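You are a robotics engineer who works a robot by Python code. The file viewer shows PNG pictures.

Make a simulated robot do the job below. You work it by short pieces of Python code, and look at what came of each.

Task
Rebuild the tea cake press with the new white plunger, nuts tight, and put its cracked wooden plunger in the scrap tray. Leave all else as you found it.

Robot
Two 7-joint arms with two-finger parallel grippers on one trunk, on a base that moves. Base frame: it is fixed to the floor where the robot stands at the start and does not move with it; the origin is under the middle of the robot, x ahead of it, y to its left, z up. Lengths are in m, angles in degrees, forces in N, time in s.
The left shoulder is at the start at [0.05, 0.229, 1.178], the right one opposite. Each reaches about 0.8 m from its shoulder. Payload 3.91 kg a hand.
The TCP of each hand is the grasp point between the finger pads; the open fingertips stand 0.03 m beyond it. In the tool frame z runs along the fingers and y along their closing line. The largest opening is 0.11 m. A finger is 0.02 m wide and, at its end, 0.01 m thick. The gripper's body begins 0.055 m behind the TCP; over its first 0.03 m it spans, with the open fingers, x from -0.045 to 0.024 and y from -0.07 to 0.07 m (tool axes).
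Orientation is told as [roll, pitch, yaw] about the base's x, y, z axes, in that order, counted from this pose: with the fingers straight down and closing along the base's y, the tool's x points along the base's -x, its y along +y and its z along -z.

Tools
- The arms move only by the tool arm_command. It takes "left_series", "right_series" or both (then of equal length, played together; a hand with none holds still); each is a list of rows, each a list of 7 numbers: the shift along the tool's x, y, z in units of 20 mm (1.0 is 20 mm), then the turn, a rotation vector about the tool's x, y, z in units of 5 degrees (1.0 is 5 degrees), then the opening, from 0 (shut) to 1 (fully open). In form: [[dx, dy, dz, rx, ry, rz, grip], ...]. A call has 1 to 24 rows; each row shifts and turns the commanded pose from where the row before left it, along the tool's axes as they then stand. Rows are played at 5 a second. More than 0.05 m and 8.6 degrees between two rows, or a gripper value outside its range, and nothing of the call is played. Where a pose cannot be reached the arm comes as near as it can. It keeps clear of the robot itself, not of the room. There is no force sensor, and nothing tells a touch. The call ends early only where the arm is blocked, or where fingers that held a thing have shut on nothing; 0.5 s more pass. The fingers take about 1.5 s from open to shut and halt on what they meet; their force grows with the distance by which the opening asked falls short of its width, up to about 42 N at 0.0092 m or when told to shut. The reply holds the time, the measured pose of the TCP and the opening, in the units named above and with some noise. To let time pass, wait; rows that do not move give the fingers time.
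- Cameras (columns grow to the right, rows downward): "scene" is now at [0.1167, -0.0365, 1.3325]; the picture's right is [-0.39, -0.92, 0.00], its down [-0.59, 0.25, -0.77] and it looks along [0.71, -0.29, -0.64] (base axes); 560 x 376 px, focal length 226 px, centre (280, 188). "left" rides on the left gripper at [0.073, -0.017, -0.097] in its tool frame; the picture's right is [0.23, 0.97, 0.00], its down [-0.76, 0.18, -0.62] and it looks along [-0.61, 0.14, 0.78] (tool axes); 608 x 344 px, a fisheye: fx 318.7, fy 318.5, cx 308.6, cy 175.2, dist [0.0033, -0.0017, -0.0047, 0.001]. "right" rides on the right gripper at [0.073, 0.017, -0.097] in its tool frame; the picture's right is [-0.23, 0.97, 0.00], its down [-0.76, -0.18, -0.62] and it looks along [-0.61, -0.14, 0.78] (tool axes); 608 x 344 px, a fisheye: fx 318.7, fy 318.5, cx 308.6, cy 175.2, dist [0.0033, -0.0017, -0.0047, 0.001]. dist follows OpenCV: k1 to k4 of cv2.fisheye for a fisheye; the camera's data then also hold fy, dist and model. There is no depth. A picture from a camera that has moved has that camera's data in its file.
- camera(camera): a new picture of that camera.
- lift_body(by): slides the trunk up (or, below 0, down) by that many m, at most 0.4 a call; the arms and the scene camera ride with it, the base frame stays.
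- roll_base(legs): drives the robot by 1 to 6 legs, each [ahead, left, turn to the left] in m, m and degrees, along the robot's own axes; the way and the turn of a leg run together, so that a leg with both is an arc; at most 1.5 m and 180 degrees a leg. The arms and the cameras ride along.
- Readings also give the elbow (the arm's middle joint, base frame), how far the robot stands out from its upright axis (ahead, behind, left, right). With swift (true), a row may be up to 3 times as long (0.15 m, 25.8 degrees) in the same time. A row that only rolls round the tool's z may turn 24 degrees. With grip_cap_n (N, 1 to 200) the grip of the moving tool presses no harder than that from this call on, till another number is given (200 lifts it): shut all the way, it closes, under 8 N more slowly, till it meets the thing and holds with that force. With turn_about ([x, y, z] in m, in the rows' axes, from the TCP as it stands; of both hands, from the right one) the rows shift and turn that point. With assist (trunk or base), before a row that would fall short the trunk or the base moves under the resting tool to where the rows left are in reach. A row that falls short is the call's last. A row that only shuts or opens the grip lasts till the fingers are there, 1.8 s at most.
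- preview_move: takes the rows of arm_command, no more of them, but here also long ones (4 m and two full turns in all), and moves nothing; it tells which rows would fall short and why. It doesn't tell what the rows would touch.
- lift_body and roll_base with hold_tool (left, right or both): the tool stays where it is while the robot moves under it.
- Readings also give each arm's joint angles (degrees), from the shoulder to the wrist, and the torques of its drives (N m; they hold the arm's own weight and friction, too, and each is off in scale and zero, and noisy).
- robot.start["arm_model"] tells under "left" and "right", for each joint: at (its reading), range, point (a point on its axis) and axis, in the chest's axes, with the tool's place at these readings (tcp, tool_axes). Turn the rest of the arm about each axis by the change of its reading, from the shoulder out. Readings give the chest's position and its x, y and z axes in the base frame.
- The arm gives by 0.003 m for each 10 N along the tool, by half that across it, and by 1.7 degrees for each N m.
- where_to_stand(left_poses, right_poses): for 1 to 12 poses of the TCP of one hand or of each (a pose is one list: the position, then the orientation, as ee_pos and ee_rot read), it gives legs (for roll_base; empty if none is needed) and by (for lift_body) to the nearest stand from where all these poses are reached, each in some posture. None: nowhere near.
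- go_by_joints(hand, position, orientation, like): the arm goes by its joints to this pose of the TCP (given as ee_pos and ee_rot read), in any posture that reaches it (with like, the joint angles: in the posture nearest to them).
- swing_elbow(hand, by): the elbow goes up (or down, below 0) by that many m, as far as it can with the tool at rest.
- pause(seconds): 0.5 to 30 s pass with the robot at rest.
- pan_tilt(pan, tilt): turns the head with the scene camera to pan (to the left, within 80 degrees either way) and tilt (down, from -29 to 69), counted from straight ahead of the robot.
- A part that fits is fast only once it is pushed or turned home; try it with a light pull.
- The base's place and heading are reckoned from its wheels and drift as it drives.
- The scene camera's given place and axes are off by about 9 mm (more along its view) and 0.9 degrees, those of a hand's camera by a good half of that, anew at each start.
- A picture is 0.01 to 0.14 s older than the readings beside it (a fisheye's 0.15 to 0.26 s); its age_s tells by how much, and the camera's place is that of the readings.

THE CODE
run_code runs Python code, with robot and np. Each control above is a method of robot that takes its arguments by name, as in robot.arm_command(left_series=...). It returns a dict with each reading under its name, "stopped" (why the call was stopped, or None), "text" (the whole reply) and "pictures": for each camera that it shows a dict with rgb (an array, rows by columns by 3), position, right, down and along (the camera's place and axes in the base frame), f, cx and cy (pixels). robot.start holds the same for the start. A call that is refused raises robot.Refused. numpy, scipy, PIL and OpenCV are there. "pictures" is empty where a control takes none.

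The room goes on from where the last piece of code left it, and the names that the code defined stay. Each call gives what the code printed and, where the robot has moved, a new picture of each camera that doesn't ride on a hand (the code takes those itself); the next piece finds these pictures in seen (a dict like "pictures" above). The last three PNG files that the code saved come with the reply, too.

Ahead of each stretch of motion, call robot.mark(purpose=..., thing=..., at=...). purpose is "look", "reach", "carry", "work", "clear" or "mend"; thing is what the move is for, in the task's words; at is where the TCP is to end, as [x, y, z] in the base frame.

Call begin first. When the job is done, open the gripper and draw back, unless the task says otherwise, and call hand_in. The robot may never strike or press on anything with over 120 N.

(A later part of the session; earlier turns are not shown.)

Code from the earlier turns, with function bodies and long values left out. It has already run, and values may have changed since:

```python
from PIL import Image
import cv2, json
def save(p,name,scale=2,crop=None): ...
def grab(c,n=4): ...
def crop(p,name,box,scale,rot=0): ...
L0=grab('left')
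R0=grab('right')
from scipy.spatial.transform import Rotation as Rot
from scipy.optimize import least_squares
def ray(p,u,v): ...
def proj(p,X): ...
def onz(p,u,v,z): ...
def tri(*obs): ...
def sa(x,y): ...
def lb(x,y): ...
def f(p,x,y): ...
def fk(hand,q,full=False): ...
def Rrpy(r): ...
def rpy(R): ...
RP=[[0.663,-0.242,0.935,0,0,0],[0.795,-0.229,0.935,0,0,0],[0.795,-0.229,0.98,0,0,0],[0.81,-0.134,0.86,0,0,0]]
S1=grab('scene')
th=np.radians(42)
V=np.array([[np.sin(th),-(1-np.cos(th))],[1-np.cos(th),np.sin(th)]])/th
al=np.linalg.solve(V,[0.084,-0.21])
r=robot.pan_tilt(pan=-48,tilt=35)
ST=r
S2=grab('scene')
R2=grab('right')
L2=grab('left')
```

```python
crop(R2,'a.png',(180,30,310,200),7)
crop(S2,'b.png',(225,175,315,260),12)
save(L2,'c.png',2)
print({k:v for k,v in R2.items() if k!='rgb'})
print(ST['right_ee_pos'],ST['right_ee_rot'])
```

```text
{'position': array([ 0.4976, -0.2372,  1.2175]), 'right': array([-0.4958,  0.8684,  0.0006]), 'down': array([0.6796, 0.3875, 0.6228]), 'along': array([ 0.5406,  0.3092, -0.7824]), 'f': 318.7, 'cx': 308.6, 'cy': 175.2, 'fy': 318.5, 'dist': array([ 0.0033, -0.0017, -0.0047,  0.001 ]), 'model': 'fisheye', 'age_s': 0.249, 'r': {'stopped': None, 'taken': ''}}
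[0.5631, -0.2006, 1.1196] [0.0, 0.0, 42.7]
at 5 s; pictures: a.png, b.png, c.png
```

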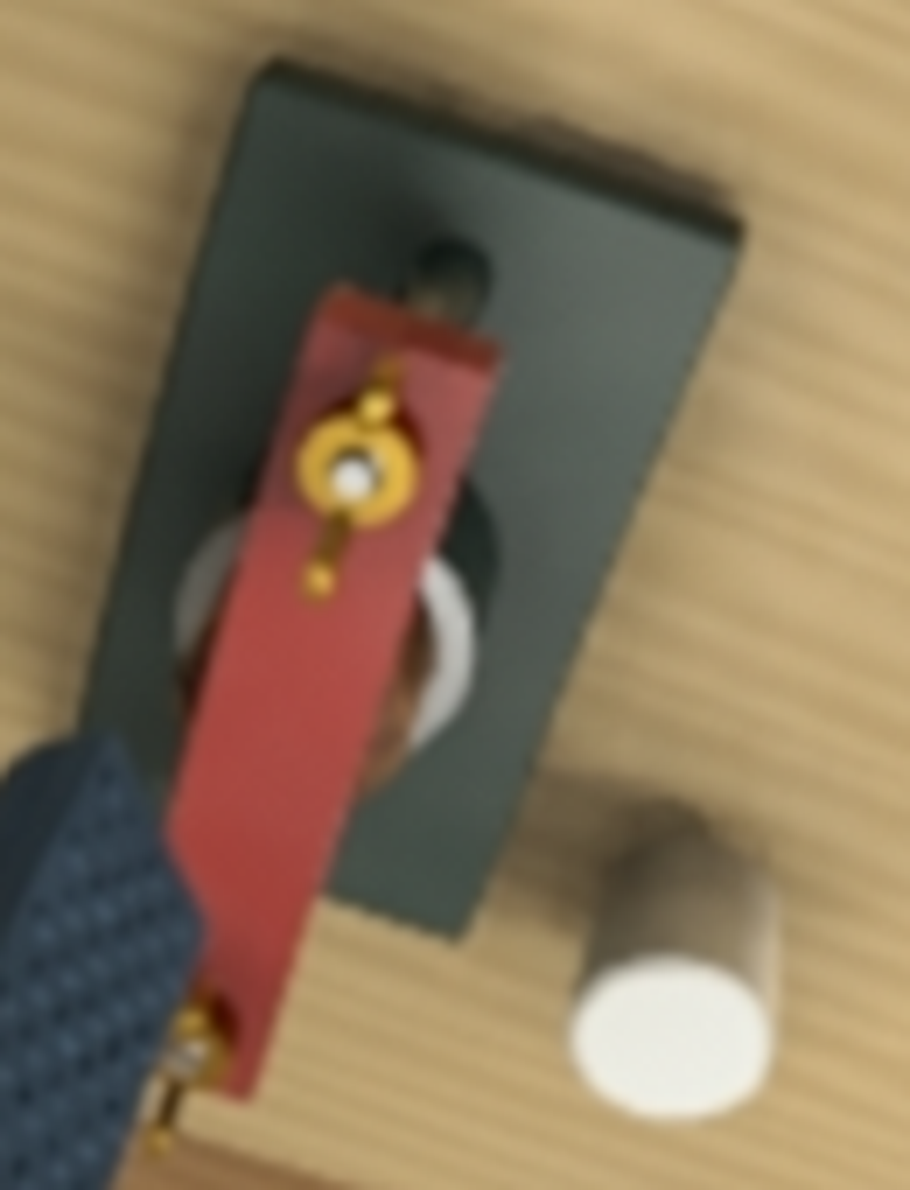

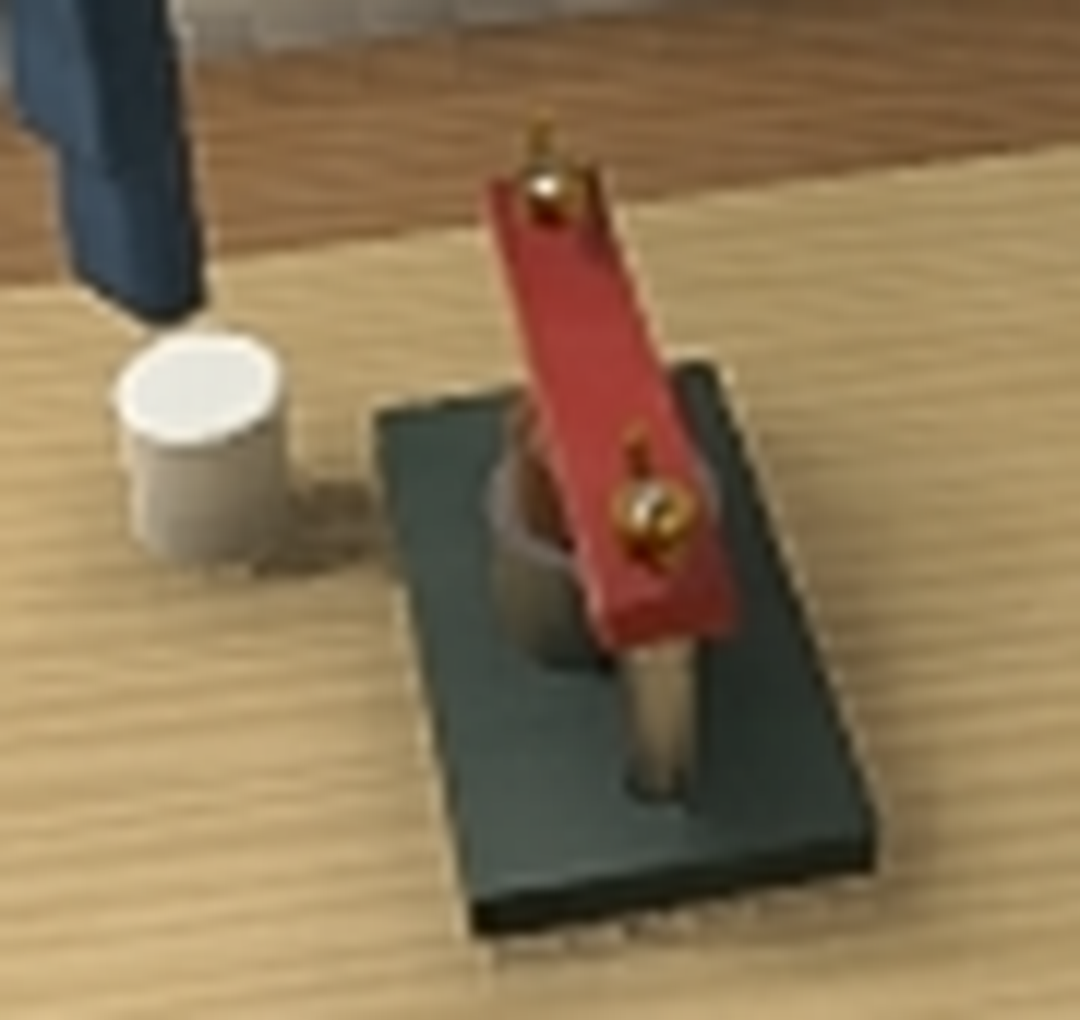

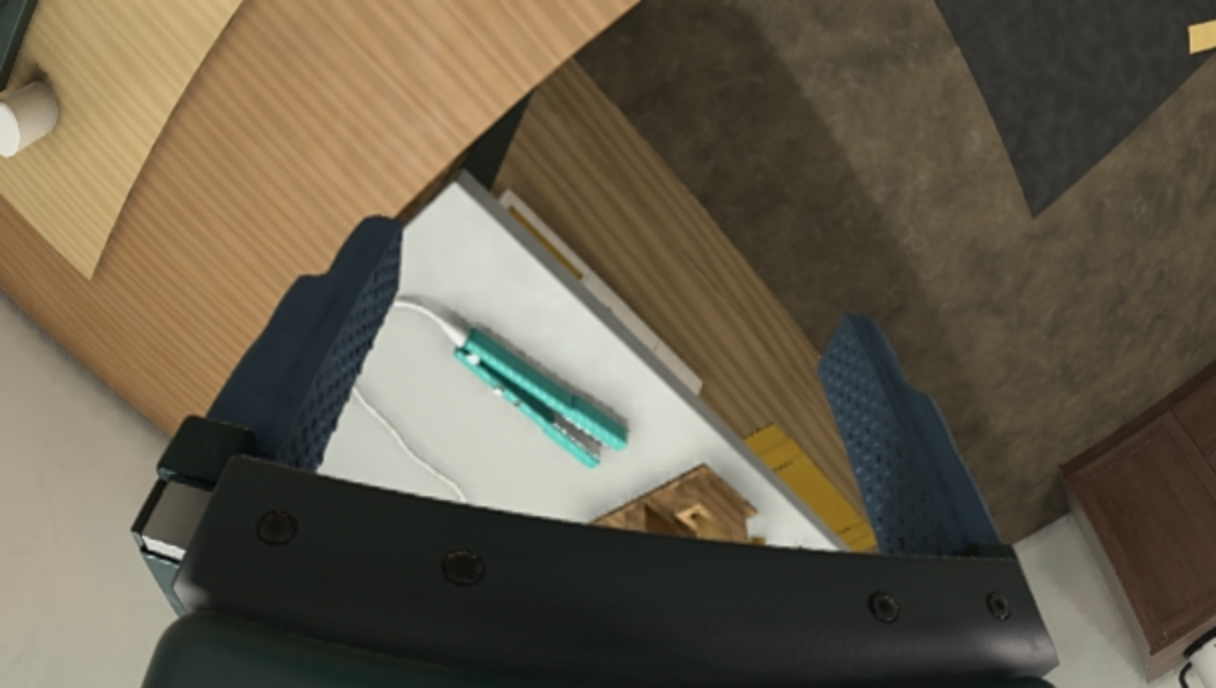

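```python
def ra(x,y): return (R2,180+x/7,30+y/7)
def sb(x,y): return (S2,225+x/12,175+y/12)
print('near stud',tri(ra(352,478),sb(648,508)),tri(ra(352,478),lb(277,450)))
print('far stud',tri(ra(186,1052),sb(545,187)))
print('white top',tri(ra(671,1038),sb(200,388)))
print('base NL top',tri(ra(741,248),sb(472,902)),tri(ra(741,248),lb(622,157)))
print('base NR top',tri(ra(255,85),sb(875,838)),tri(ra(255,85),lb(316,146)))
print('base FL top',tri(ra(458,940),sb(372,415)))
print('mat corner',tri(f(R2,1040,147),f(S2,511,730)),tri(f(R2,1040,147),f(L0,603,123)),tri(f(R2,1040,147),f(R0,1240,253)))
print('bar NL',tri(ra(494,372),lb(332,355)),'NR',tri(ra(320,315),lb(238,350)))
print('wing near',tri(ra(375,403),lb(235,408)),'wing far',tri(ra(319,578),lb(281,530)))
def rel(p,st,h):
    R=Rrpy(st[h+'_ee_rot']);return R.T@(p['position']-np.array(st[h+'_ee_pos'])),R.T@np.c_[p['right'],p['down'],p['along']]
print(rel(R2,ST,'right'));print(rel(R0,robot.start,'right'));print(rel(L0,robot.start,'left'))
for i in range(4):
    p=robot.camera(camera='right')['pictures']['right'];print(p['position'],p['right'],p['rgb'][100,100])
print(repr(p['position'][0]),repr(p['right'][0]))
def fkw(st,h='right'):
    t,R=fk(h,st[h+'_joint angles']);C=np.array(st['chest axes']).T
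    return np.array(st['chest position'])+C@t,C@R
print(fkw(ST)[0],rpy(fkw(ST)[1]))
crop(R2,'a.png',(150,70,480,250),4)
```

```text
near stud (array([ 0.6491, -0.2384,  0.9317]), [0.002, 0.002]) (array([ 0.6573, -0.2395,  0.9214]), [0.003, 0.003])
far stud (array([ 0.7488, -0.2235,  0.9483]), [0.0042, 0.0042])
white top (array([ 0.767 , -0.1319,  0.8727]), [0.0062, 0.0062])
base NL top (array([ 0.6259, -0.1947,  0.8316]), [0.0022, 0.0022]) (array([ 0.6292, -0.1953,  0.8324]), [0.0041, 0.0041])
base NR top (array([ 0.6376, -0.2896,  0.831 ]), [0.0006, 0.0006]) (array([ 0.6399, -0.288 ,  0.8322]), [0.0028, 0.0028])
base FL top (array([ 0.7846, -0.1758,  0.8464]), [0.0055, 0.0055])
mat corner (array([ 0.5344, -0.0399,  0.7969]), [0.0037, 0.0037]) (array([ 0.5371, -0.0454,  0.8054]), [0.0049, 0.0049]) (array([ 0.5345, -0.0425,  0.7889]), [0.0023, 0.0023])
bar NL (array([ 0.6377, -0.2269,  0.9106]), [0.0039, 0.0039]) NR (array([ 0.6411, -0.2543,  0.9109]), [0.0038, 0.0038])
wing near (array([ 0.6409, -0.2409,  0.9296]), [0.0033, 0.0033]) wing far (array([ 0.6715, -0.2374,  0.9289]), [0.0035, 0.0035])
(array([ 0.073 ,  0.0175, -0.0979]), array([[-0.2245, -0.7622, -0.607 ],
       [ 0.9744, -0.1761, -0.1394],
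       [-0.0006, -0.6228,  0.7824]]))
(array([ 0.0746,  0.0181, -0.0979]), array([[-0.2256, -0.7618, -0.6074],
       [ 0.9742, -0.1753, -0.1419],
       [ 0.0016, -0.6237,  0.7817]]))
(array([ 0.0749, -0.0183, -0.0964]), array([[ 0.2274, -0.7615, -0.607 ],
       [ 0.9738,  0.1786,  0.1408],
       [ 0.0012, -0.6231,  0.7822]]))
[ 0.4976 -0.2372  1.2175] [-0.4958  0.8684  0.0006] [165 142  94]
[ 0.4976 -0.2372  1.2175] [-0.4958  0.8684  0.0006] [159 136  90]
[ 0.4976 -0.2372  1.2175] [-0.4958  0.8684  0.0006] [160 137  91]
[ 0.4976 -0.2372  1.2175] [-0.4958  0.8684  0.0006] [156 134  89]
np.float64(0.4976) np.float64(-0.4958)
[ 0.564  -0.2011  1.1193] [-0.0036  0.0833 42.8797]
at 5 s; pictures: a.png
```

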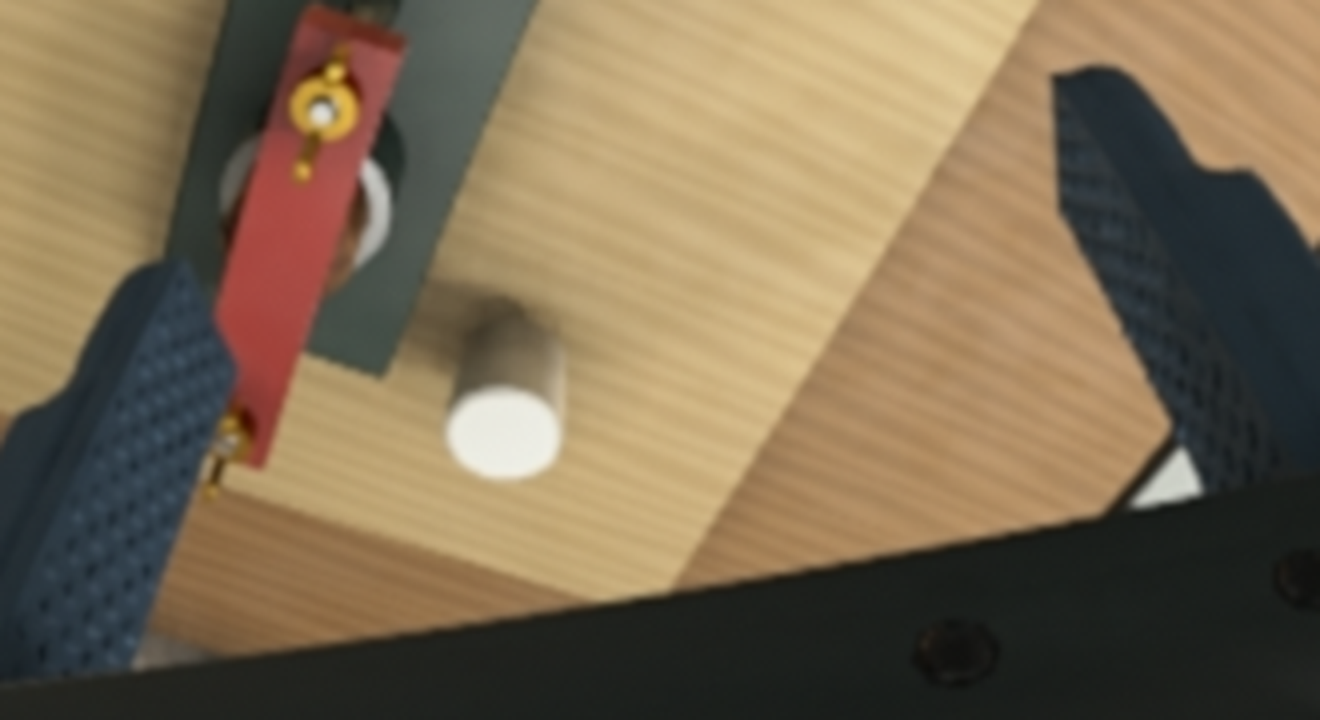

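```python
CAM0=np.array([0.073,0.017,-0.097])
A=np.array([[-0.2250,-0.7620,-0.6072],[0.9743,-0.1757,-0.1405],[0.0,-0.6232,0.7820]]);u,s,vt=np.linalg.svd(A);CR0=u@vt
def mkcam(pos,R,base=R2):
    p={k:base[k] for k in ('f','fy','cx','cy','dist','model','rgb')};p.update(position=pos,right=R[:,0],down=R[:,1],along=R[:,2]);return p
c=mkcam(CAM0,CR0)
FT=np.array([[0.01,-0.055,0.03],[-0.01,-0.055,0.03],[0.01,0.055,0.03],[-0.01,0.055,0.03]])
print((proj(c,FT)-[150,70])*4)
print('obs',[(180,258),(237,368),(1052,76),(1059,207)])
CMD={'right':[np.array(ST['right_ee_pos']),Rrpy(ST['right_ee_rot']),1.0]}
def Rz(y): return Rrpy([0,0,y])
def rows_from(way,hand='right'):
    p,R,g=CMD[hand];rows=[]
    for (p1,R1,g1) in way:
        d=R.T@(np.array(p1)-p)/0.02; w=np.degrees(Rot.from_matrix(R.T@R1).as_rotvec())/5
        rows.append([float(x) for x in (*d,*w,g1)]);p,R=np.array(p1),R1
    return rows
p0=CMD['right'][0]
way=[(p0+(np.array([0.655,-0.24,1.0])-p0)*s,Rz(42.7+(-173-42.7)*s),0.5) for s in np.linspace(0,1,5)[1:]]
print(robot.preview_move(right_series=rows_from(way))['text'])
way=[(p0+(np.array([0.655,-0.24,1.0])-p0)*s,Rz(42.7+(-263-42.7)*s),0.5) for s in np.linspace(0,1,13)[1:]]
print(robot.preview_move(right_series=rows_from(way))['text'])
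```

```text
[[ 174.621   269.0001]
 [ 237.2662  395.7652]
 [1094.861    80.974 ]
 [1100.8082  231.8598]]
obs [(180, 258), (237, 368), (1052, 76), (1059, 207)]
every row is in reach
every row is in reach
at 5 s; pictures: scene
```

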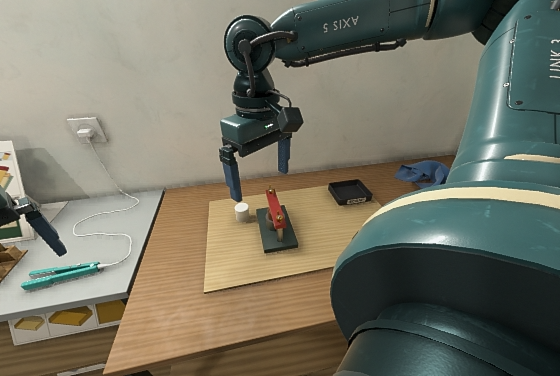

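```python
LOG=[];VIEWS={}
def play(way,hand='right',show=True,**kw):
    global ST
    for i in range(0,len(way),24):
        w=way[i:i+24]
        r=robot.arm_command(**{hand+'_series':rows_from(w,hand)},**kw)
        ST=r
        CMD[hand]=[np.array(w[-1][0],float),w[-1][1],w[-1][2]]
        LOG.append((CMD[hand][0].copy(),CMD[hand][1].copy(),{k:v for k,v in r.items() if k!='pictures'}))
        if show or r['stopped']: brief(r,hand)
        if r['stopped']:
            print('STOPPED',r['text']); raise RuntimeError('stopped')
    return r
def brief(r,h='right'):
    e=np.array(r[h+'_ee_pos'])-CMD[h][0]; er=np.degrees(Rot.from_matrix(Rrpy(r[h+'_ee_rot'])@CMD[h][1].T).as_rotvec())
    print('t',r['time'],'pos',r[h+'_ee_pos'],'rot',r[h+'_ee_rot'],'err mm',np.round(e*1e3,1),'deg',np.round(er,2),'w',r[h+'_gripper_width'],'\n   q',r[h+'_joint angles'],'tau',r[h+'_joint torques'],'chest z',r['chest position'][2])
def line(p0,y0,g0,p1,y1,g1,n):
    p0=np.array(p0,float);p1=np.array(p1,float)
    return [(p0+(p1-p0)*s,Rz(y0+(y1-y0)*s),g0+(g1-g0)*s) for s in np.linspace(0,1,n+1)[1:]]
def view(name,n=5):
    p=grab('right',n);p['st']={k:v for k,v in ST.items() if k!='pictures'};p['cmd']=(CMD['right'][0].copy(),CMD['right'][1].copy());VIEWS[name]=p;return p
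view('v0')
robot.mark(purpose="reach",thing="near wing nut",at=[0.655,-0.24,1.0])
way=line(p0,42.7,1.0,[0.655,-0.24,1.0],-173,0.6,27)
for i in range(3):
    r=play(way[9*i:9*i+9]); print(list(r['pictures'].keys()))
    p=view('v%d'%(i+1)); save(p,'abc'[i]+'.png',2.5); print(rel(p,ST,'right'))
YAW=-173
```

```text
t 7.5 pos [0.5955, -0.2134, 1.0805] rot [0.0, 0.0, -29.4] err mm [1.8 0.3 0.8] deg [ 0.   0.  -0.2] w 0.097 
   q [-11.9, 132.3, 6.5, 116.3, -54.1, 66.4, -82.2] tau [5.47, 4.84, 5.23, -3.75, 0.03, -0.05, -0.22] chest z 1.1784
[]
(array([ 0.0746,  0.0153, -0.0977]), array([[-0.2281, -0.763 , -0.6048],
       [ 0.9737, -0.1774, -0.1435],
       [ 0.0022, -0.6216,  0.7834]]))
t 9.9 pos [0.6263, -0.2261, 1.0419] rot [-0.1, -0.2, -101.0] err mm [1.9 0.8 2. ] deg [-0.18  0.14  0.1 ] w 0.0812 
   q [-17.5, 131.8, 2.0, 112.6, -56.4, 60.1, -15.4] tau [6.3, 5.26, 4.57, -3.15, 0.04, -0.15, -0.23] chest z 1.1795
[]
(array([ 0.0723,  0.014 , -0.0965]), array([[-0.2262, -0.7616, -0.6072],
       [ 0.9741, -0.1797, -0.1375],
       [-0.0043, -0.6226,  0.7825]]))
t 12.3 pos [0.6561, -0.2385, 1.0011] rot [0.0, -0.1, -172.8] err mm [1.1 1.5 1.1] deg [-0.01  0.1   0.2 ] w 0.0649 
   q [-24.6, 133.0, -1.7, 107.0, -54.4, 53.2, 49.7] tau [6.41, 5.16, 4.73, -3.69, 0.04, -0.02, -0.22] chest z 1.1773
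[]
(array([ 0.0722,  0.0179, -0.0965]), array([[-0.2272, -0.7627, -0.6056],
       [ 0.9739, -0.1772, -0.1422],
       [ 0.0011, -0.6221,  0.783 ]]))
at 12 s; pictures: scene, a.png, b.png, c.png
```

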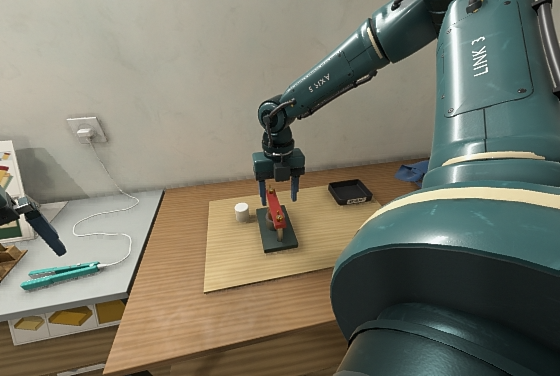

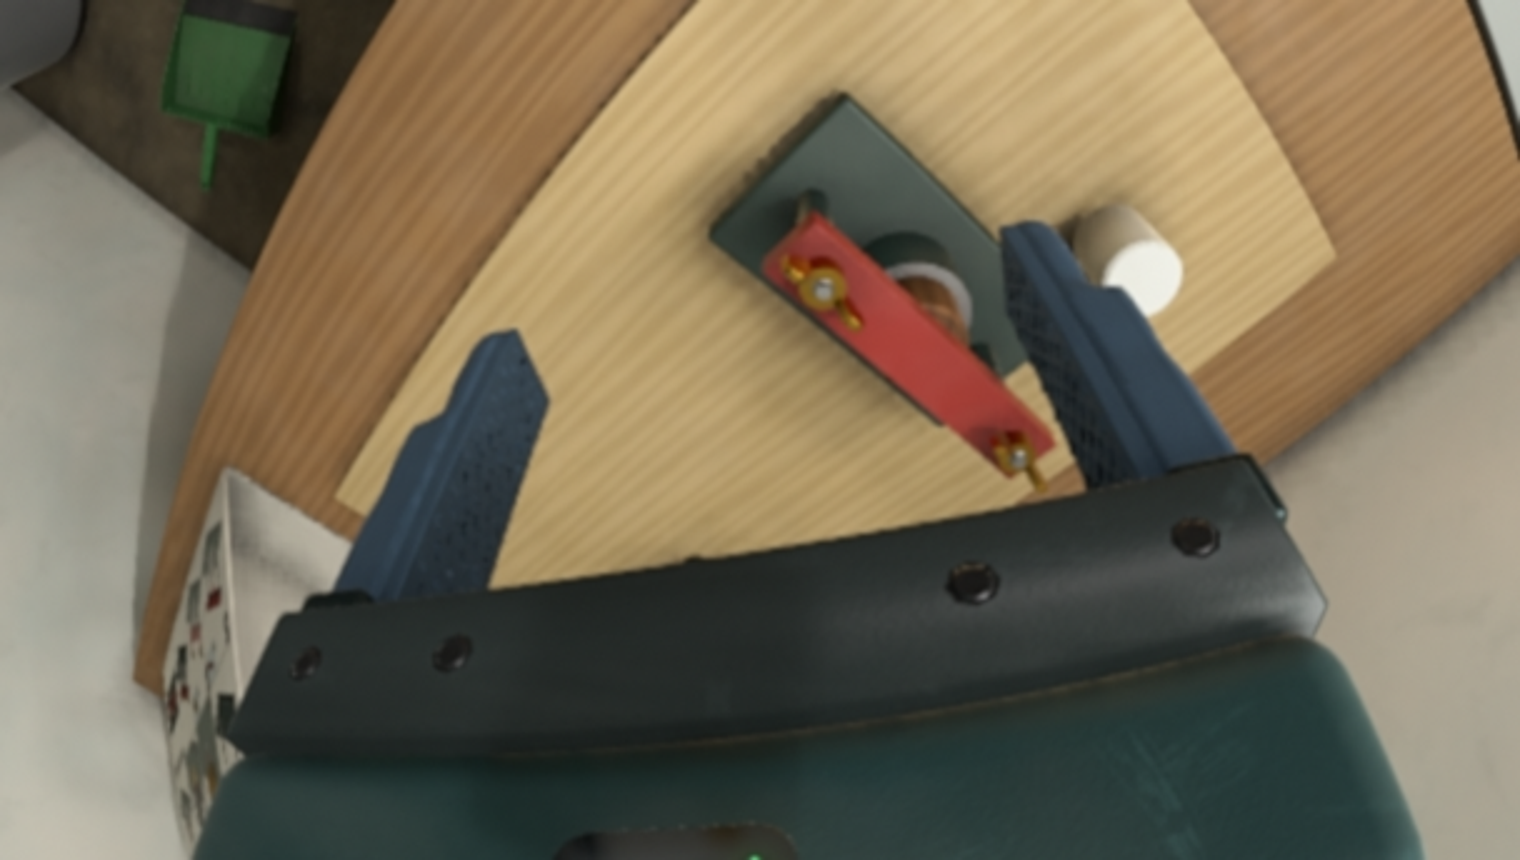

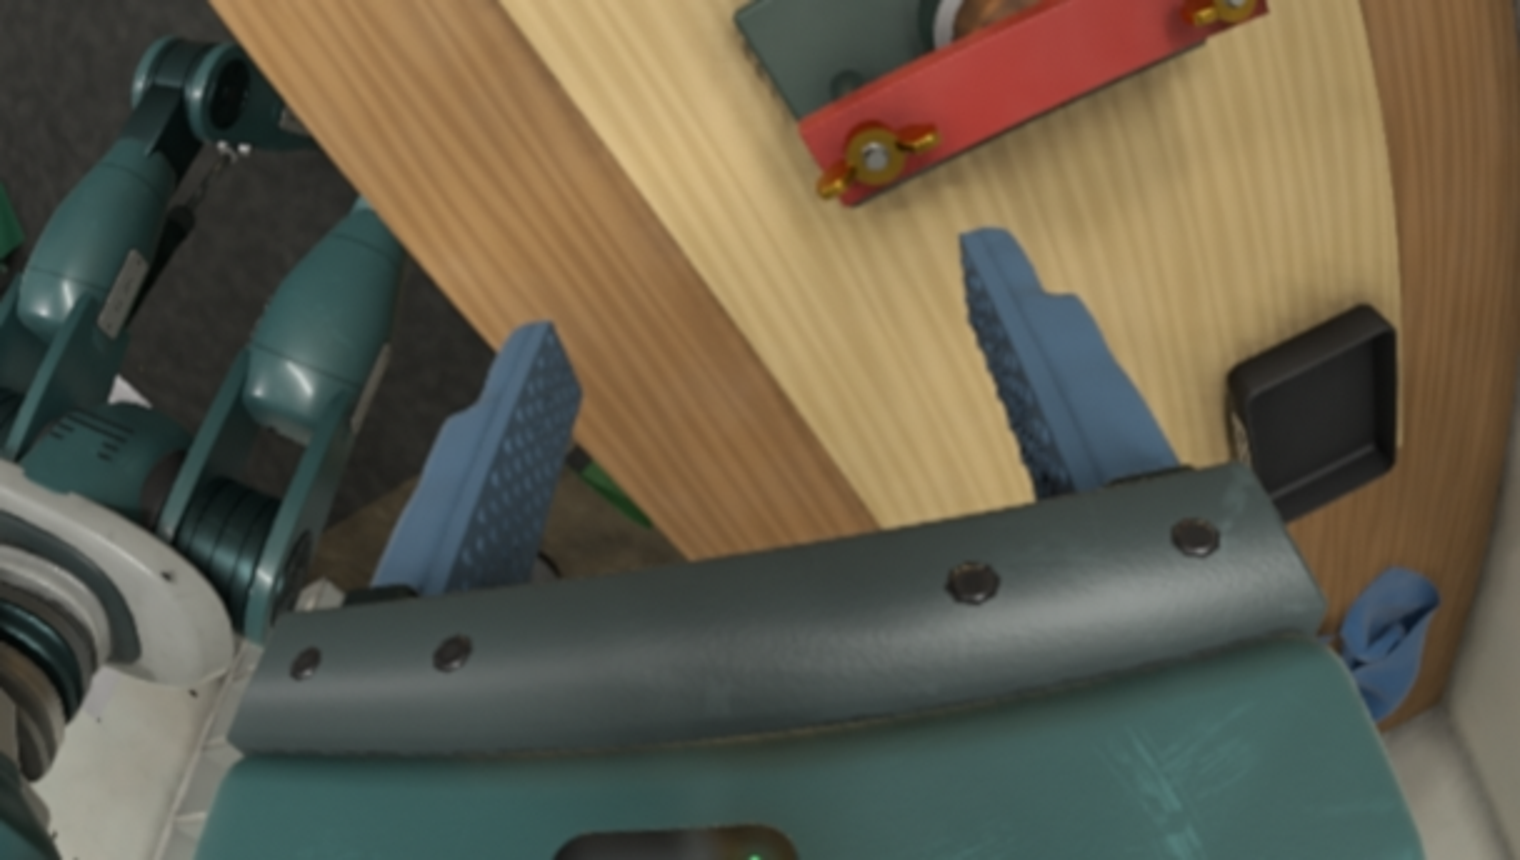

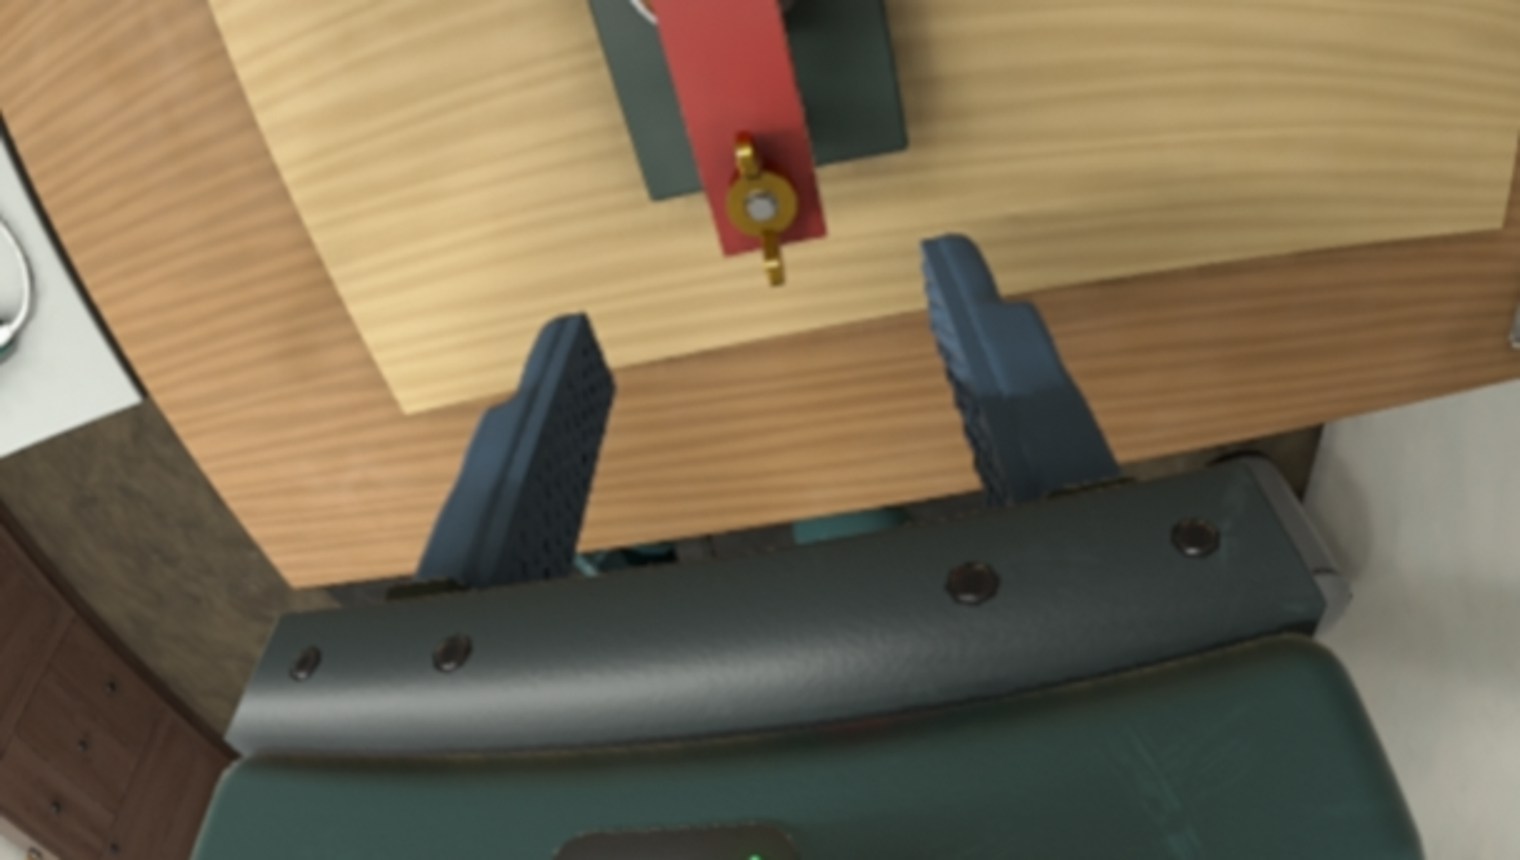

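```python
import time
print(VIEWS['v3']['position'],VIEWS['v3']['right'])
for i in range(4):
    p=robot.camera(camera='right')['pictures']['right'];s=robot.camera(camera='scene')['pictures']['scene'];print(p['position'],p['right'],p['age_s'],s['position'],s['along'])
print(S2['position'],S2['along'])
for k in VIEWS: 
    st=VIEWS[k]['st'];print(k,st['chest position'],st['chest axes'],st['left_ee_pos'],fkw(st)[0]-st['right_ee_pos'])
from PIL import ImageDraw
def tiles(items,name,half=12,sc=12,cols=5):
    n=len(items);rows=(n+cols-1)//cols;W=2*half*sc
    out=Image.new('RGB',(cols*(W+4),rows*(W+4)),'white');d=ImageDraw.Draw(out)
    for i,(lab,p,u,v) in enumerate(items):
        M=np.array([[1/sc,0,u-half-0.5+0.5/sc],[0,1/sc,v-half-0.5+0.5/sc]])
        t=cv2.warpAffine(p['rgb'],M,(W,W),flags=cv2.INTER_CUBIC|cv2.WARP_INVERSE_MAP)
        x0,y0=(i%cols)*(W+4),(i//cols)*(W+4);out.paste(Image.fromarray(t),(x0,y0))
        cx,cy=x0+W//2,y0+W//2
        d.line([cx-8,cy,cx+8,cy],fill=(0,255,255));d.line([cx,cy-8,cx,cy+8],fill=(0,255,255));d.text((x0+3,y0+3),'%s (%d,%d)'%(lab,cx,cy),fill=(0,255,255))
    out.save(name)
OBS={}
def ob(v,n,x,y,s=2.5): OBS[(v,n)]=np.array([x/s,y/s])
for n,x,y in [('sN',575.7,245.7),('sF',516.4,450.7),('bNL',714.6,163.6),('bNR',541,105),('bFL',613.6,410.7),('rNL',626.4,208),('rNR',564.3,187.5),('rFL',539,468),('mNL',1040,147),('tNL',1339,125)]: ob('v0',n,x,y)
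for n,x,y in [('sN',823,289),('sF',1019,458),('bNL',844,98),('bNR',708,238),('bFR',940,427),('rNL',816,222),('rNR',760,271),('rFL',1055,446),('mNR',334,496),('mFL',1337,258)]: ob('v1',n,x,y)
for n,x,y in [('sN',875,157),('bNL',734,18),('rNL',797,128),('rNR',849,208),('bFR',1208,42)]: ob('v2',n,x,y)
for n,x,y in [('sN',761,207),('bNL',652,201),('bNR',908,149),('rNL',725,256),('rNR',827,236),('mNL',405,414),('mNR',1503,229),('tNL',293,589)]: ob('v3',n,x,y)
def showobs(keys,name): tiles([(v+n,VIEWS[v],*OBS[(v,n)]) for v,n in keys],name)
K=list(OBS);showobs(K[:19],'a.png');showobs(K[19:],'b.png')
```

```text
[ 0.7301 -0.2472  1.0975] [-0.1033 -0.9947 -0.0007]
[ 0.7301 -0.2472  1.0975] [-0.1033 -0.9947 -0.0007] 0.232 [ 0.2028 -0.1985  1.3405] [ 0.8159 -0.0744 -0.5734]
[ 0.7301 -0.2472  1.0975] [-0.1033 -0.9947 -0.0007] 0.232 [ 0.2028 -0.1985  1.3405] [ 0.8159 -0.0744 -0.5734]
[ 0.7301 -0.2472  1.0975] [-0.1033 -0.9947 -0.0007] 0.232 [ 0.2028 -0.1985  1.3405] [ 0.8159 -0.0744 -0.5734]
[ 0.7301 -0.2472  1.0975] [-0.1033 -0.9947 -0.0007] 0.232 [ 0.2028 -0.1985  1.3405] [ 0.8159 -0.0744 -0.5734]
[ 0.2028 -0.1984  1.3411] [ 0.8158 -0.0743 -0.5735]
v0 [0.0839, -0.2099, 1.1781] [[0.7333, 0.6799, 0.0], [-0.6799, 0.7333, 0.0], [0.0, 0.0, 1.0]] [0.4267, 0.1499, 1.0863] [ 0.0009 -0.0005 -0.0003]
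v1 [0.0822, -0.2091, 1.1784] [[0.7333, 0.6799, 0.0], [-0.6799, 0.7333, 0.0001], [0.0, -0.0001, 1.0]] [0.4268, 0.1499, 1.0864] [-0.0028 -0.0002 -0.0004]
v2 [0.0834, -0.2104, 1.1795] [[0.7333, 0.6799, 0.0], [-0.6799, 0.7333, -0.0002], [-0.0001, 0.0001, 1.0]] [0.4266, 0.1501, 1.0862] [-0.0011 -0.0016 -0.0009]
v3 [0.0835, -0.2097, 1.1773] [[0.7333, 0.6799, 0.0], [-0.6799, 0.7333, 0.0], [0.0, 0.0, 1.0]] [0.4267, 0.15, 1.0864] [ 0.0006 -0.0009 -0.0004]
at 12 s; pictures: a.png, b.png
```

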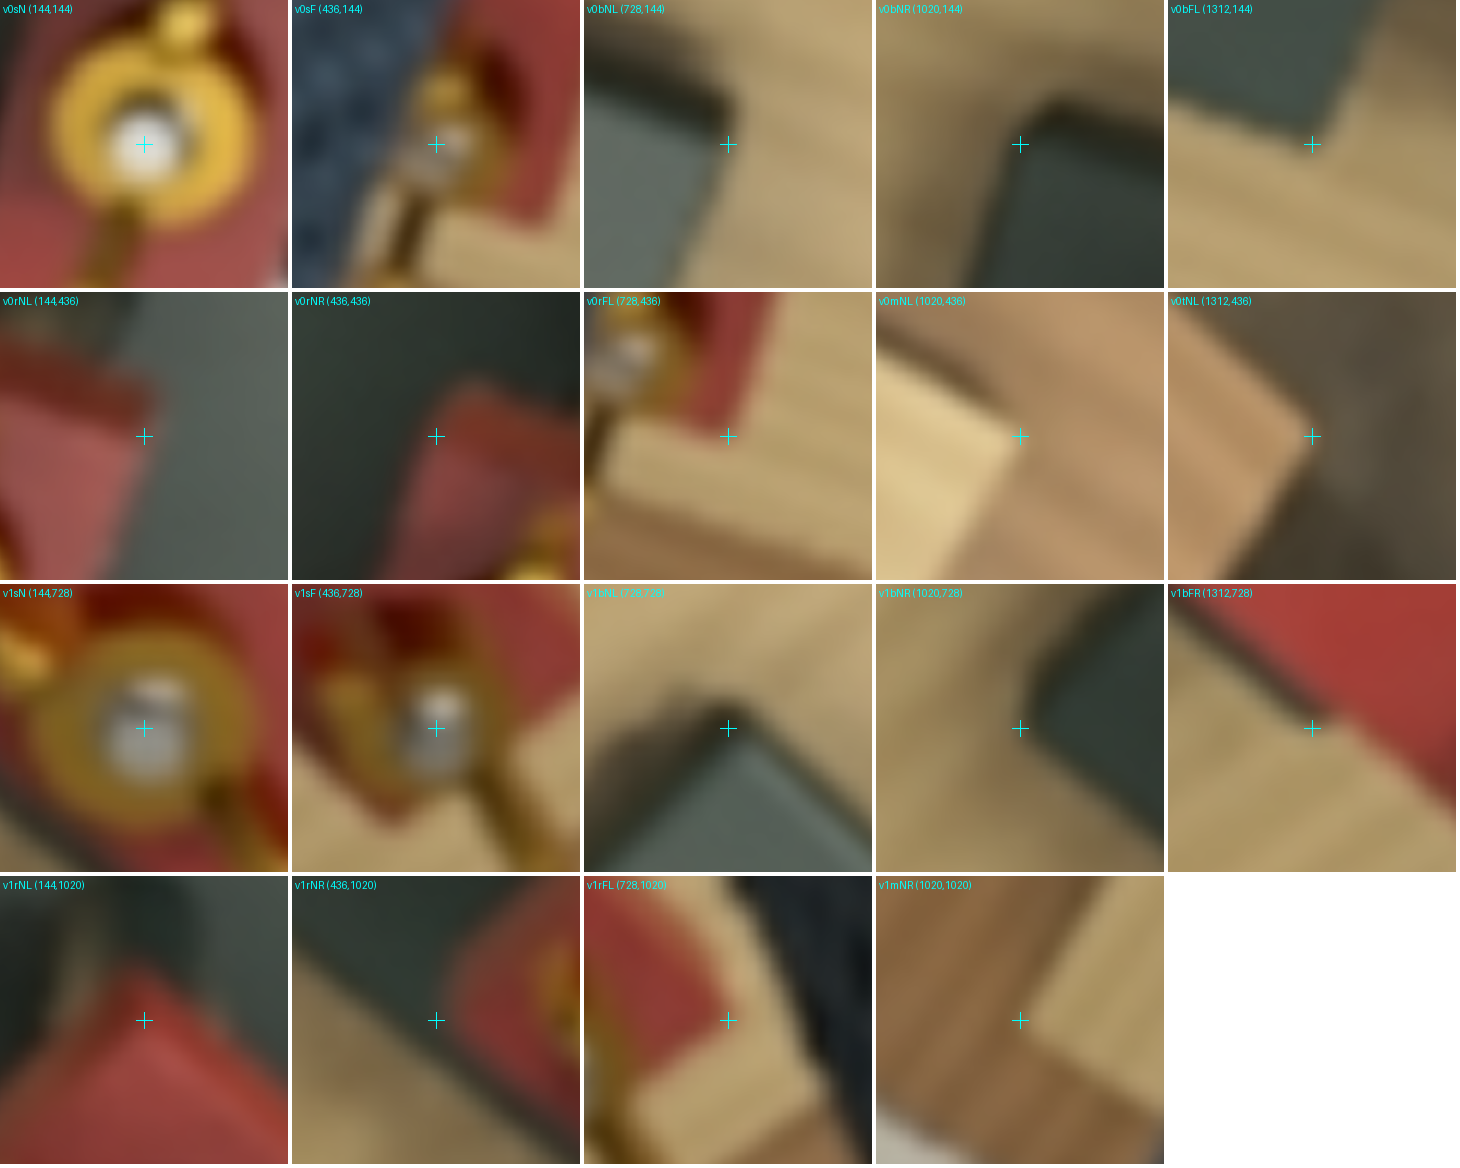

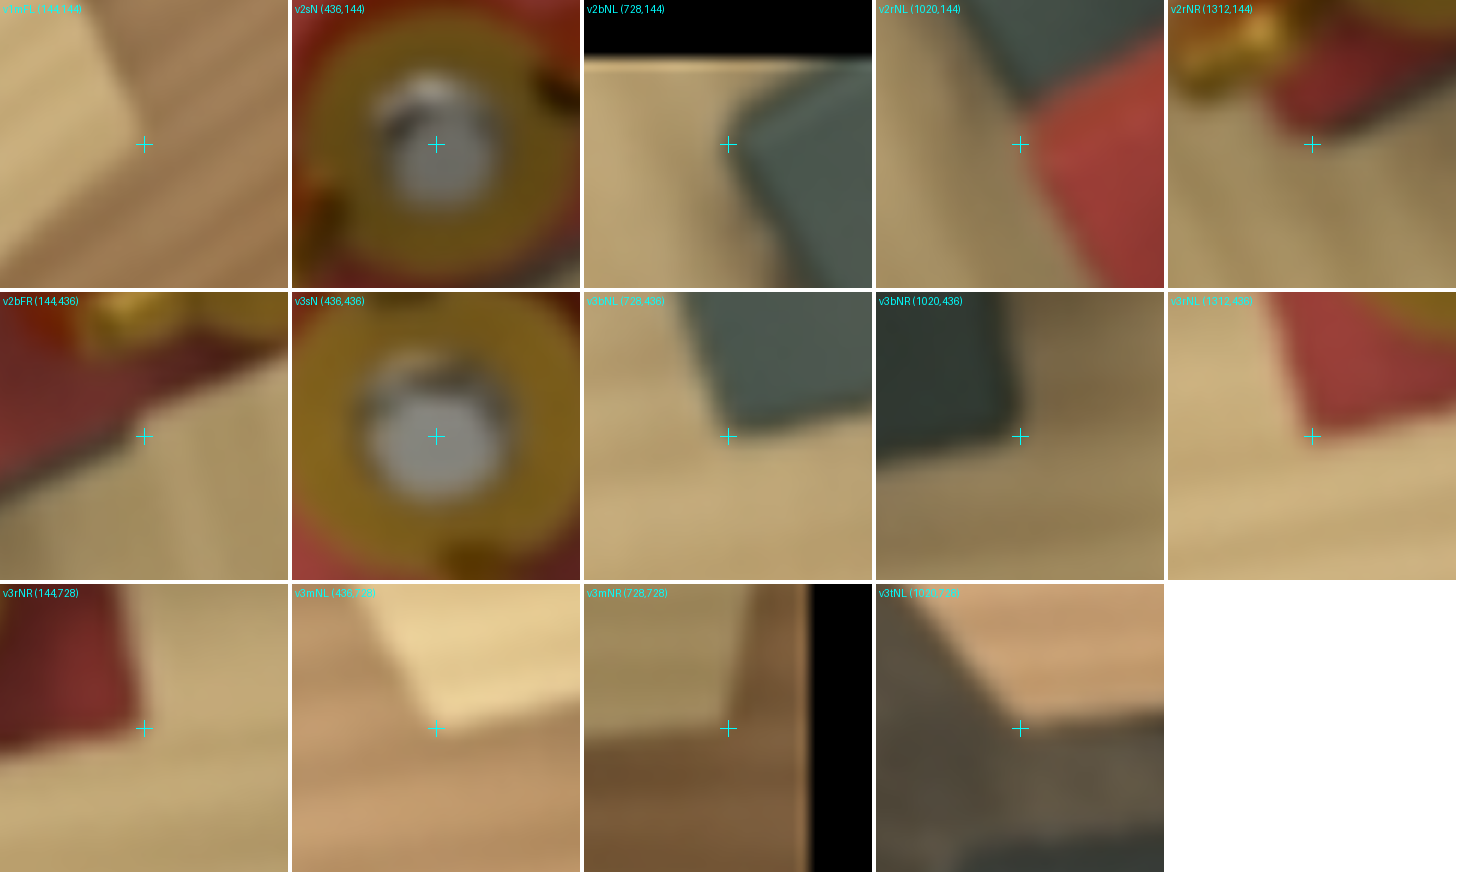

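```python
adj={'v0':dict(sN=(0,4),bNL=(0,2),bNR=(-3,-3),bFL=(5,12),rNR=(-8,-3),rFL=(5,10),mNL=(2,0),tNL=(4,0),sF=(-5,12)),
'v1':dict(sN=(3,14),sF=(0,17),bNL=(8,3),bNR=(-3,4),rFL=(5,0),mNR=(0,8),mFL=(2,0)),
'v2':dict(sN=(5,16),rNR=(-8,5),bFR=(-3,3)),
'v3':dict(sN=(0,10),bNL=(-3,6),bNR=(5,3),rNL=(-3,6),rNR=(10,0),mNL=(0,6),mNR=(-2,0),tNL=(0,3))}
for v in adj:
    for n in adj[v]: OBS[(v,n)]=OBS[(v,n)]+np.array(adj[v][n])/12
OBS.pop(('v1','bFR'));OBS.pop(('v2','bFR'))
def camR(p):
    A=np.c_[p['right'],p['down'],p['along']];u,s,vt=np.linalg.svd(A);return u@vt
def toolpose(p):
    R=camR(p)@CR0.T;return np.array(p['position'])-R@CAM0,R
for k,p in VIEWS.items():
    t,R=toolpose(p);print(k,t,(t-p['cmd'][0])*1e3,np.degrees(Rot.from_matrix(R@p['cmd'][1].T).as_rotvec()))
print(toolpose(R0)[0],rpy(toolpose(R0)[1]))
MNT=np.zeros(6)
def cal(p,m=None):
    m=MNT if m is None else m
    t,R=toolpose(p);return mkcam(t+R@(CAM0+m[:3]),R@Rot.from_rotvec(m[3:6]).as_matrix()@CR0,p)
def BA(verbose=True,groups='sbrmt',extra=None):
    names=sorted({n for v,n in OBS});zg=sorted({n[0] if n[0] in groups else n for n in names})
    z0=dict(s=0.92,b=0.815,r=0.91,m=0.8,t=0.795)
    zi={n:zg.index(n[0] if n[0] in groups else n) for n in names}
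    x0=[np.zeros(6),[z0.get(g,0.88) for g in zg]]
    for n in names:
        v=[v for v,m in OBS if m==n][0];x0.append(onz(VIEWS[v],*OBS[(v,n)],z0.get(n[0],0.88))[:2])
    x0=np.concatenate(x0);o=6+len(zg)
    def pts(x): return {n:np.r_[x[o+2*i:o+2*i+2],x[6+zi[n]]] for i,n in enumerate(names)}
    def res(x):
        X=pts(x);C={v:cal(VIEWS[v],x[:6]) for v in {v for v,n in OBS}}
        r=[(proj(C[v],X[n])[0]-uv)/0.5 for (v,n),uv in OBS.items()]
        return np.concatenate(r+[x[:3]/0.005,x[3:6]/0.012]+([extra(x[:6],X)] if extra else []))
    s=least_squares(res,x0,x_scale=0.001,loss='soft_l1',f_scale=2)
    cov=np.linalg.inv(s.jac.T@s.jac);sd=np.sqrt(np.diag(cov));X=pts(s.x)
    if verbose:
        print('mount mm',s.x[:3]*1e3,'deg',np.degrees(s.x[3:6]),'sd',sd[:3]*1e3,np.degrees(sd[3:6]))
        r=res(s.x)[:2*len(OBS)].reshape(-1,2)*0.5;print('rms',np.sqrt((r**2).mean()),{k:np.round(e,1).tolist() for k,e in zip(OBS,r) if np.abs(e).max()>0.7})
        for i,n in enumerate(names): print(n,X[n],sd[o+2*i:o+2*i+2]*1e3)
    return s.x[:6],X
MNT,X=BA()
```

```text
v0 [ 0.5627 -0.2001  1.1205] [-0.425   0.4817  0.8578] [0.0245 0.0511 0.0247]
v1 [ 0.5928 -0.2142  1.081 ] [-0.9267 -0.4928  1.3073] [-0.0026  0.168  -0.3828]
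v2 [ 0.6236 -0.2263  1.0413] [-0.7663  0.5816  1.4584] [-0.2412 -0.1189  0.0296]
v3 [ 0.6555 -0.2393  1.0005] [0.5495 0.7362 0.5142] [0.0323 0.0075 0.0733]
[ 0.3567 -0.3192  1.1202] [ 0.0139 -0.0148 -0.0329]
mount mm [ 2.2313  3.3269 -0.4659] deg [-0.3005  0.4461  0.0256] sd [1.948  1.0665 4.9919] [0.1059 0.3078 0.3693]
rms 0.9996758528643895 {('v0', 'sF'): [-1.8, -0.1], ('v0', 'bNR'): [-0.2, -0.8], ('v0', 'rFL'): [-2.8, -0.4], ('v0', 'mNL'): [0.8, -0.3], ('v1', 'sF'): [0.5, -0.9], ('v1', 'bNR'): [0.8, 1.0], ('v1', 'rNL'): [-0.1, -0.9], ('v1', 'rNR'): [1.4, 0.7], ('v1', 'rFL'): [0.9, -0.8], ('v1', 'mNR'): [1.1, 4.8], ('v2', 'rNL'): [0.1, 2.1], ('v2', 'rNR'): [-1.9, 0.2], ('v3', 'mNL'): [0.2, -1.2], ('v3', 'mNR'): [-0.3, 1.9]}
bFL [ 0.8051 -0.1739  0.806 ] [1.8766 1.5405]
bNL [ 0.6267 -0.1934  0.806 ] [0.4972 0.4304]
bNR [ 0.6374 -0.2932  0.806 ] [0.6087 0.5421]
mFL [ 0.9021 -0.0028  0.7838] [3.0413 2.9786]
mNL [ 0.5254 -0.0366  0.7838] [1.6277 1.5339]
mNR [ 0.5916 -0.6569  0.7838] [3.2782 3.8058]
rFL [ 0.8019 -0.2124  0.8881] [2.1248 1.5986]
rNL [ 0.6369 -0.2269  0.8881] [0.3704 0.336 ]
rNR [ 0.6403 -0.2576  0.8881] [0.4322 0.3679]
sF [ 0.7824 -0.228   0.9041] [2.0237 1.435 ]
sN [ 0.6567 -0.2401  0.9041] [0.4667 0.3923]
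tNL [0.3827 0.1293 0.7778] [3.4959 2.7462]
at 12 s; pictures: none, as the robot has not moved
```

```python
DV={}
def cal(p,m=None,dv=None,name=None):
    m=MNT if m is None else m
    if dv is None: dv=p.get('dv',np.zeros(6))
    t,R=p['cmd'];t=t+dv[:3];R=Rot.from_rotvec(dv[3:]).as_matrix()@R
    c=mkcam(t+R@(CAM0+m[:3]),R@Rot.from_rotvec(m[3:6]).as_matrix()@CR0,p)
    if len(m)>6: c['f']*=1+m[6];c['fy']*=1+m[6];c['cx']+=m[7]*1000;c['cy']+=m[8]*1000
    return c
def BA(verbose=True,groups='sbrmt',extra=None,sp=0.0004,sr=0.08,sf=1e-5,sc=1e-6,keep=False):
    names=sorted({n for v,n in OBS});zg=sorted({n[0] if n[0] in groups else n for n in names});vs=sorted({v for v,n in OBS})
    z0=dict(s=0.905,b=0.806,r=0.89,m=0.785,t=0.78)
    zi={n:zg.index(n[0] if n[0] in groups else n) for n in names}
    x0=[np.zeros(9),[z0.get(g,0.88) for g in zg]]
    for n in names:
        v=[v for v,m in OBS if m==n][0];x0.append(onz(VIEWS[v],*OBS[(v,n)],z0.get(n[0],0.88))[:2])
    x0=np.concatenate(x0+[np.zeros(6*len(vs))]);o=9+len(zg);o2=o+2*len(names)
    def pts(x): return {n:np.r_[x[o+2*i:o+2*i+2],x[9+zi[n]]] for i,n in enumerate(names)}
    def res(x):
        X=pts(x);D=x[o2:].reshape(-1,6);C={v:cal(VIEWS[v],x[:9],D[i]) for i,v in enumerate(vs)}
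        r=[(proj(C[v],X[n])[0]-uv)/0.4 for (v,n),uv in OBS.items()]
        return np.concatenate(r+[x[:3]/0.005,x[3:6]/0.012,[x[6]/sf,x[7]/sc,x[8]/sc],(D[:,:3]/sp).ravel(),(np.degrees(D[:,3:])/sr).ravel()]+([extra(x[:9],X)] if extra else []))
    s=least_squares(res,x0,x_scale=0.001,loss='soft_l1',f_scale=2)
    cov=np.linalg.inv(s.jac.T@s.jac);sd=np.sqrt(np.diag(cov));X=pts(s.x);D=s.x[o2:].reshape(-1,6)
    print('cost',round(s.cost,1),'mount mm',s.x[:3]*1e3,'deg',np.degrees(s.x[3:6]),'f,c',s.x[6],s.x[7:9]*1e3,'sd',sd[:3]*1e3,np.degrees(sd[3:6]))
    r=res(s.x)[:2*len(OBS)].reshape(-1,2)*0.4;print('rms',np.sqrt((r**2).mean()),{k:np.round(e,1).tolist() for k,e in zip(OBS,r) if np.abs(e).max()>0.8})
    for i,n in enumerate(names):
        if verbose or n[0]=='s': print(n,X[n],sd[o+2*i:o+2*i+2]*1e3)
    if verbose:
        for i,v in enumerate(vs): print(v,D[i,:3]*1e3,np.degrees(D[i,3:]))
    if keep:
        for i,v in enumerate(vs): VIEWS[v]['dv']=D[i]
    return s.x[:9],X
BA(False,sp=1e-5,sr=0.001);BA(False,sp=1e-5,sr=0.001,sf=0.02,sc=0.003);BA(False,sf=0.02,sc=0.003);MNT,X=BA(sr=0.15)
```

```text
cost 64.0 mount mm [-1.9126  3.8664  0.0003] deg [-0.1554  0.5152  0.8942] f,c -2.2474751106957862e-08 [-0. -0.] sd [1.5957 0.9486 5.    ] [0.0894 0.2688 0.3401]
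rms 0.6987344428119918 {('v0', 'sF'): [-1.2, -0.0], ('v0', 'rFL'): [-2.1, -0.3], ('v1', 'bNL'): [-0.2, -0.9], ('v1', 'rNL'): [-0.7, -1.2], ('v1', 'mNR'): [0.9, 2.5], ('v2', 'rNL'): [0.5, 1.9], ('v2', 'rNR'): [-1.2, 0.2], ('v3', 'mNL'): [0.1, -0.9], ('v3', 'mNR'): [-0.3, 1.4]}
sF [ 0.7782 -0.2299  0.9114] [1.6636 1.2214]
sN [ 0.6556 -0.2406  0.9114] [0.3825 0.3325]
cost 61.6 mount mm [-3.1544  3.2259  0.0002] deg [-0.1188  0.8239  0.9968] f,c -0.01656366025389811 [-1.2315 -3.6993] sd [1.814  1.2433 5.    ] [0.3622 0.4182 0.4237]
rms 0.6869223693753469 {('v0', 'sF'): [-1.0, -0.1], ('v0', 'rFL'): [-1.9, -0.4], ('v1', 'rNL'): [-0.7, -1.2], ('v1', 'mNR'): [0.7, 3.0], ('v2', 'rNL'): [0.7, 1.7], ('v2', 'rNR'): [-1.0, 0.2], ('v3', 'rNL'): [-0.8, -0.2], ('v3', 'mNR'): [-0.3, 1.1]}
sF [ 0.7795 -0.2299  0.9162] [1.8821 1.4249]
sN [ 0.6557 -0.2406  0.9162] [0.421  0.3865]
cost 39.8 mount mm [0.1758 3.6459 0.0424] deg [-0.0354  0.1349  0.6695] f,c -0.007286646176696467 [-0.5596 -1.7358] sd [2.1429 1.2357 5.    ] [0.3536 0.3892 0.5523]
rms 0.37306547838077464 {('v2', 'rNL'): [0.6, 1.3], ('v2', 'rNR'): [-1.1, -0.2]}
sF [ 0.7805 -0.2279  0.9139] [2.2038 1.8231]
sN [ 0.6563 -0.2403  0.9139] [0.5899 0.5681]
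cost 29.7 mount mm [0.5772 3.4382 0.1162] deg [-0.0693 -0.0074  0.4575] f,c -1.494753686970089e-08 [-0.  0.] sd [1.9275 1.1675 5.    ] [0.1047 0.2848 0.5609]
rms 0.3444174139568152 {('v2', 'rNL'): [0.6, 1.3], ('v2', 'rNR'): [-1.1, -0.2]}
bFL [ 0.8009 -0.1774  0.8203] [2.1554 2.1072]
bNL [ 0.6272 -0.1951  0.8203] [0.6215 0.5919]
bNR [ 0.6373 -0.2905  0.8203] [0.8165 0.794 ]
mFL [ 0.8871 -0.0092  0.8009] [3.4292 3.6264]
mNL [ 0.5319 -0.0444  0.8009] [2.1219 1.8827]
mNR [ 0.5926 -0.6316  0.8009] [4.0869 4.2645]
rFL [ 0.7977 -0.2115  0.8971] [2.1523 1.9762]
rNL [ 0.6372 -0.2271  0.8971] [0.4683 0.4929]
rNR [ 0.6403 -0.2569  0.8971] [0.5482 0.5423]
sF [ 0.7796 -0.2272  0.9121] [2.0206 1.778 ]
sN [ 0.6562 -0.2401  0.9121] [0.5805 0.5754]
tNL [0.3956 0.1181 0.7927] [4.2624 3.9903]
v0 [-0.0442 -0.0289 -0.02  ] [-0.0547  0.0206 -0.077 ]
v1 [-0.1575  0.0764 -0.0692] [-0.0126  0.0508  0.829 ]
v2 [ 0.2129 -0.3071  0.0685] [-0.049  -0.0746 -0.05  ]
v3 [-0.0071  0.251   0.0207] [ 0.0141  0.0606 -0.2299]
at 12 s; pictures: none, as the robot has not moved
```

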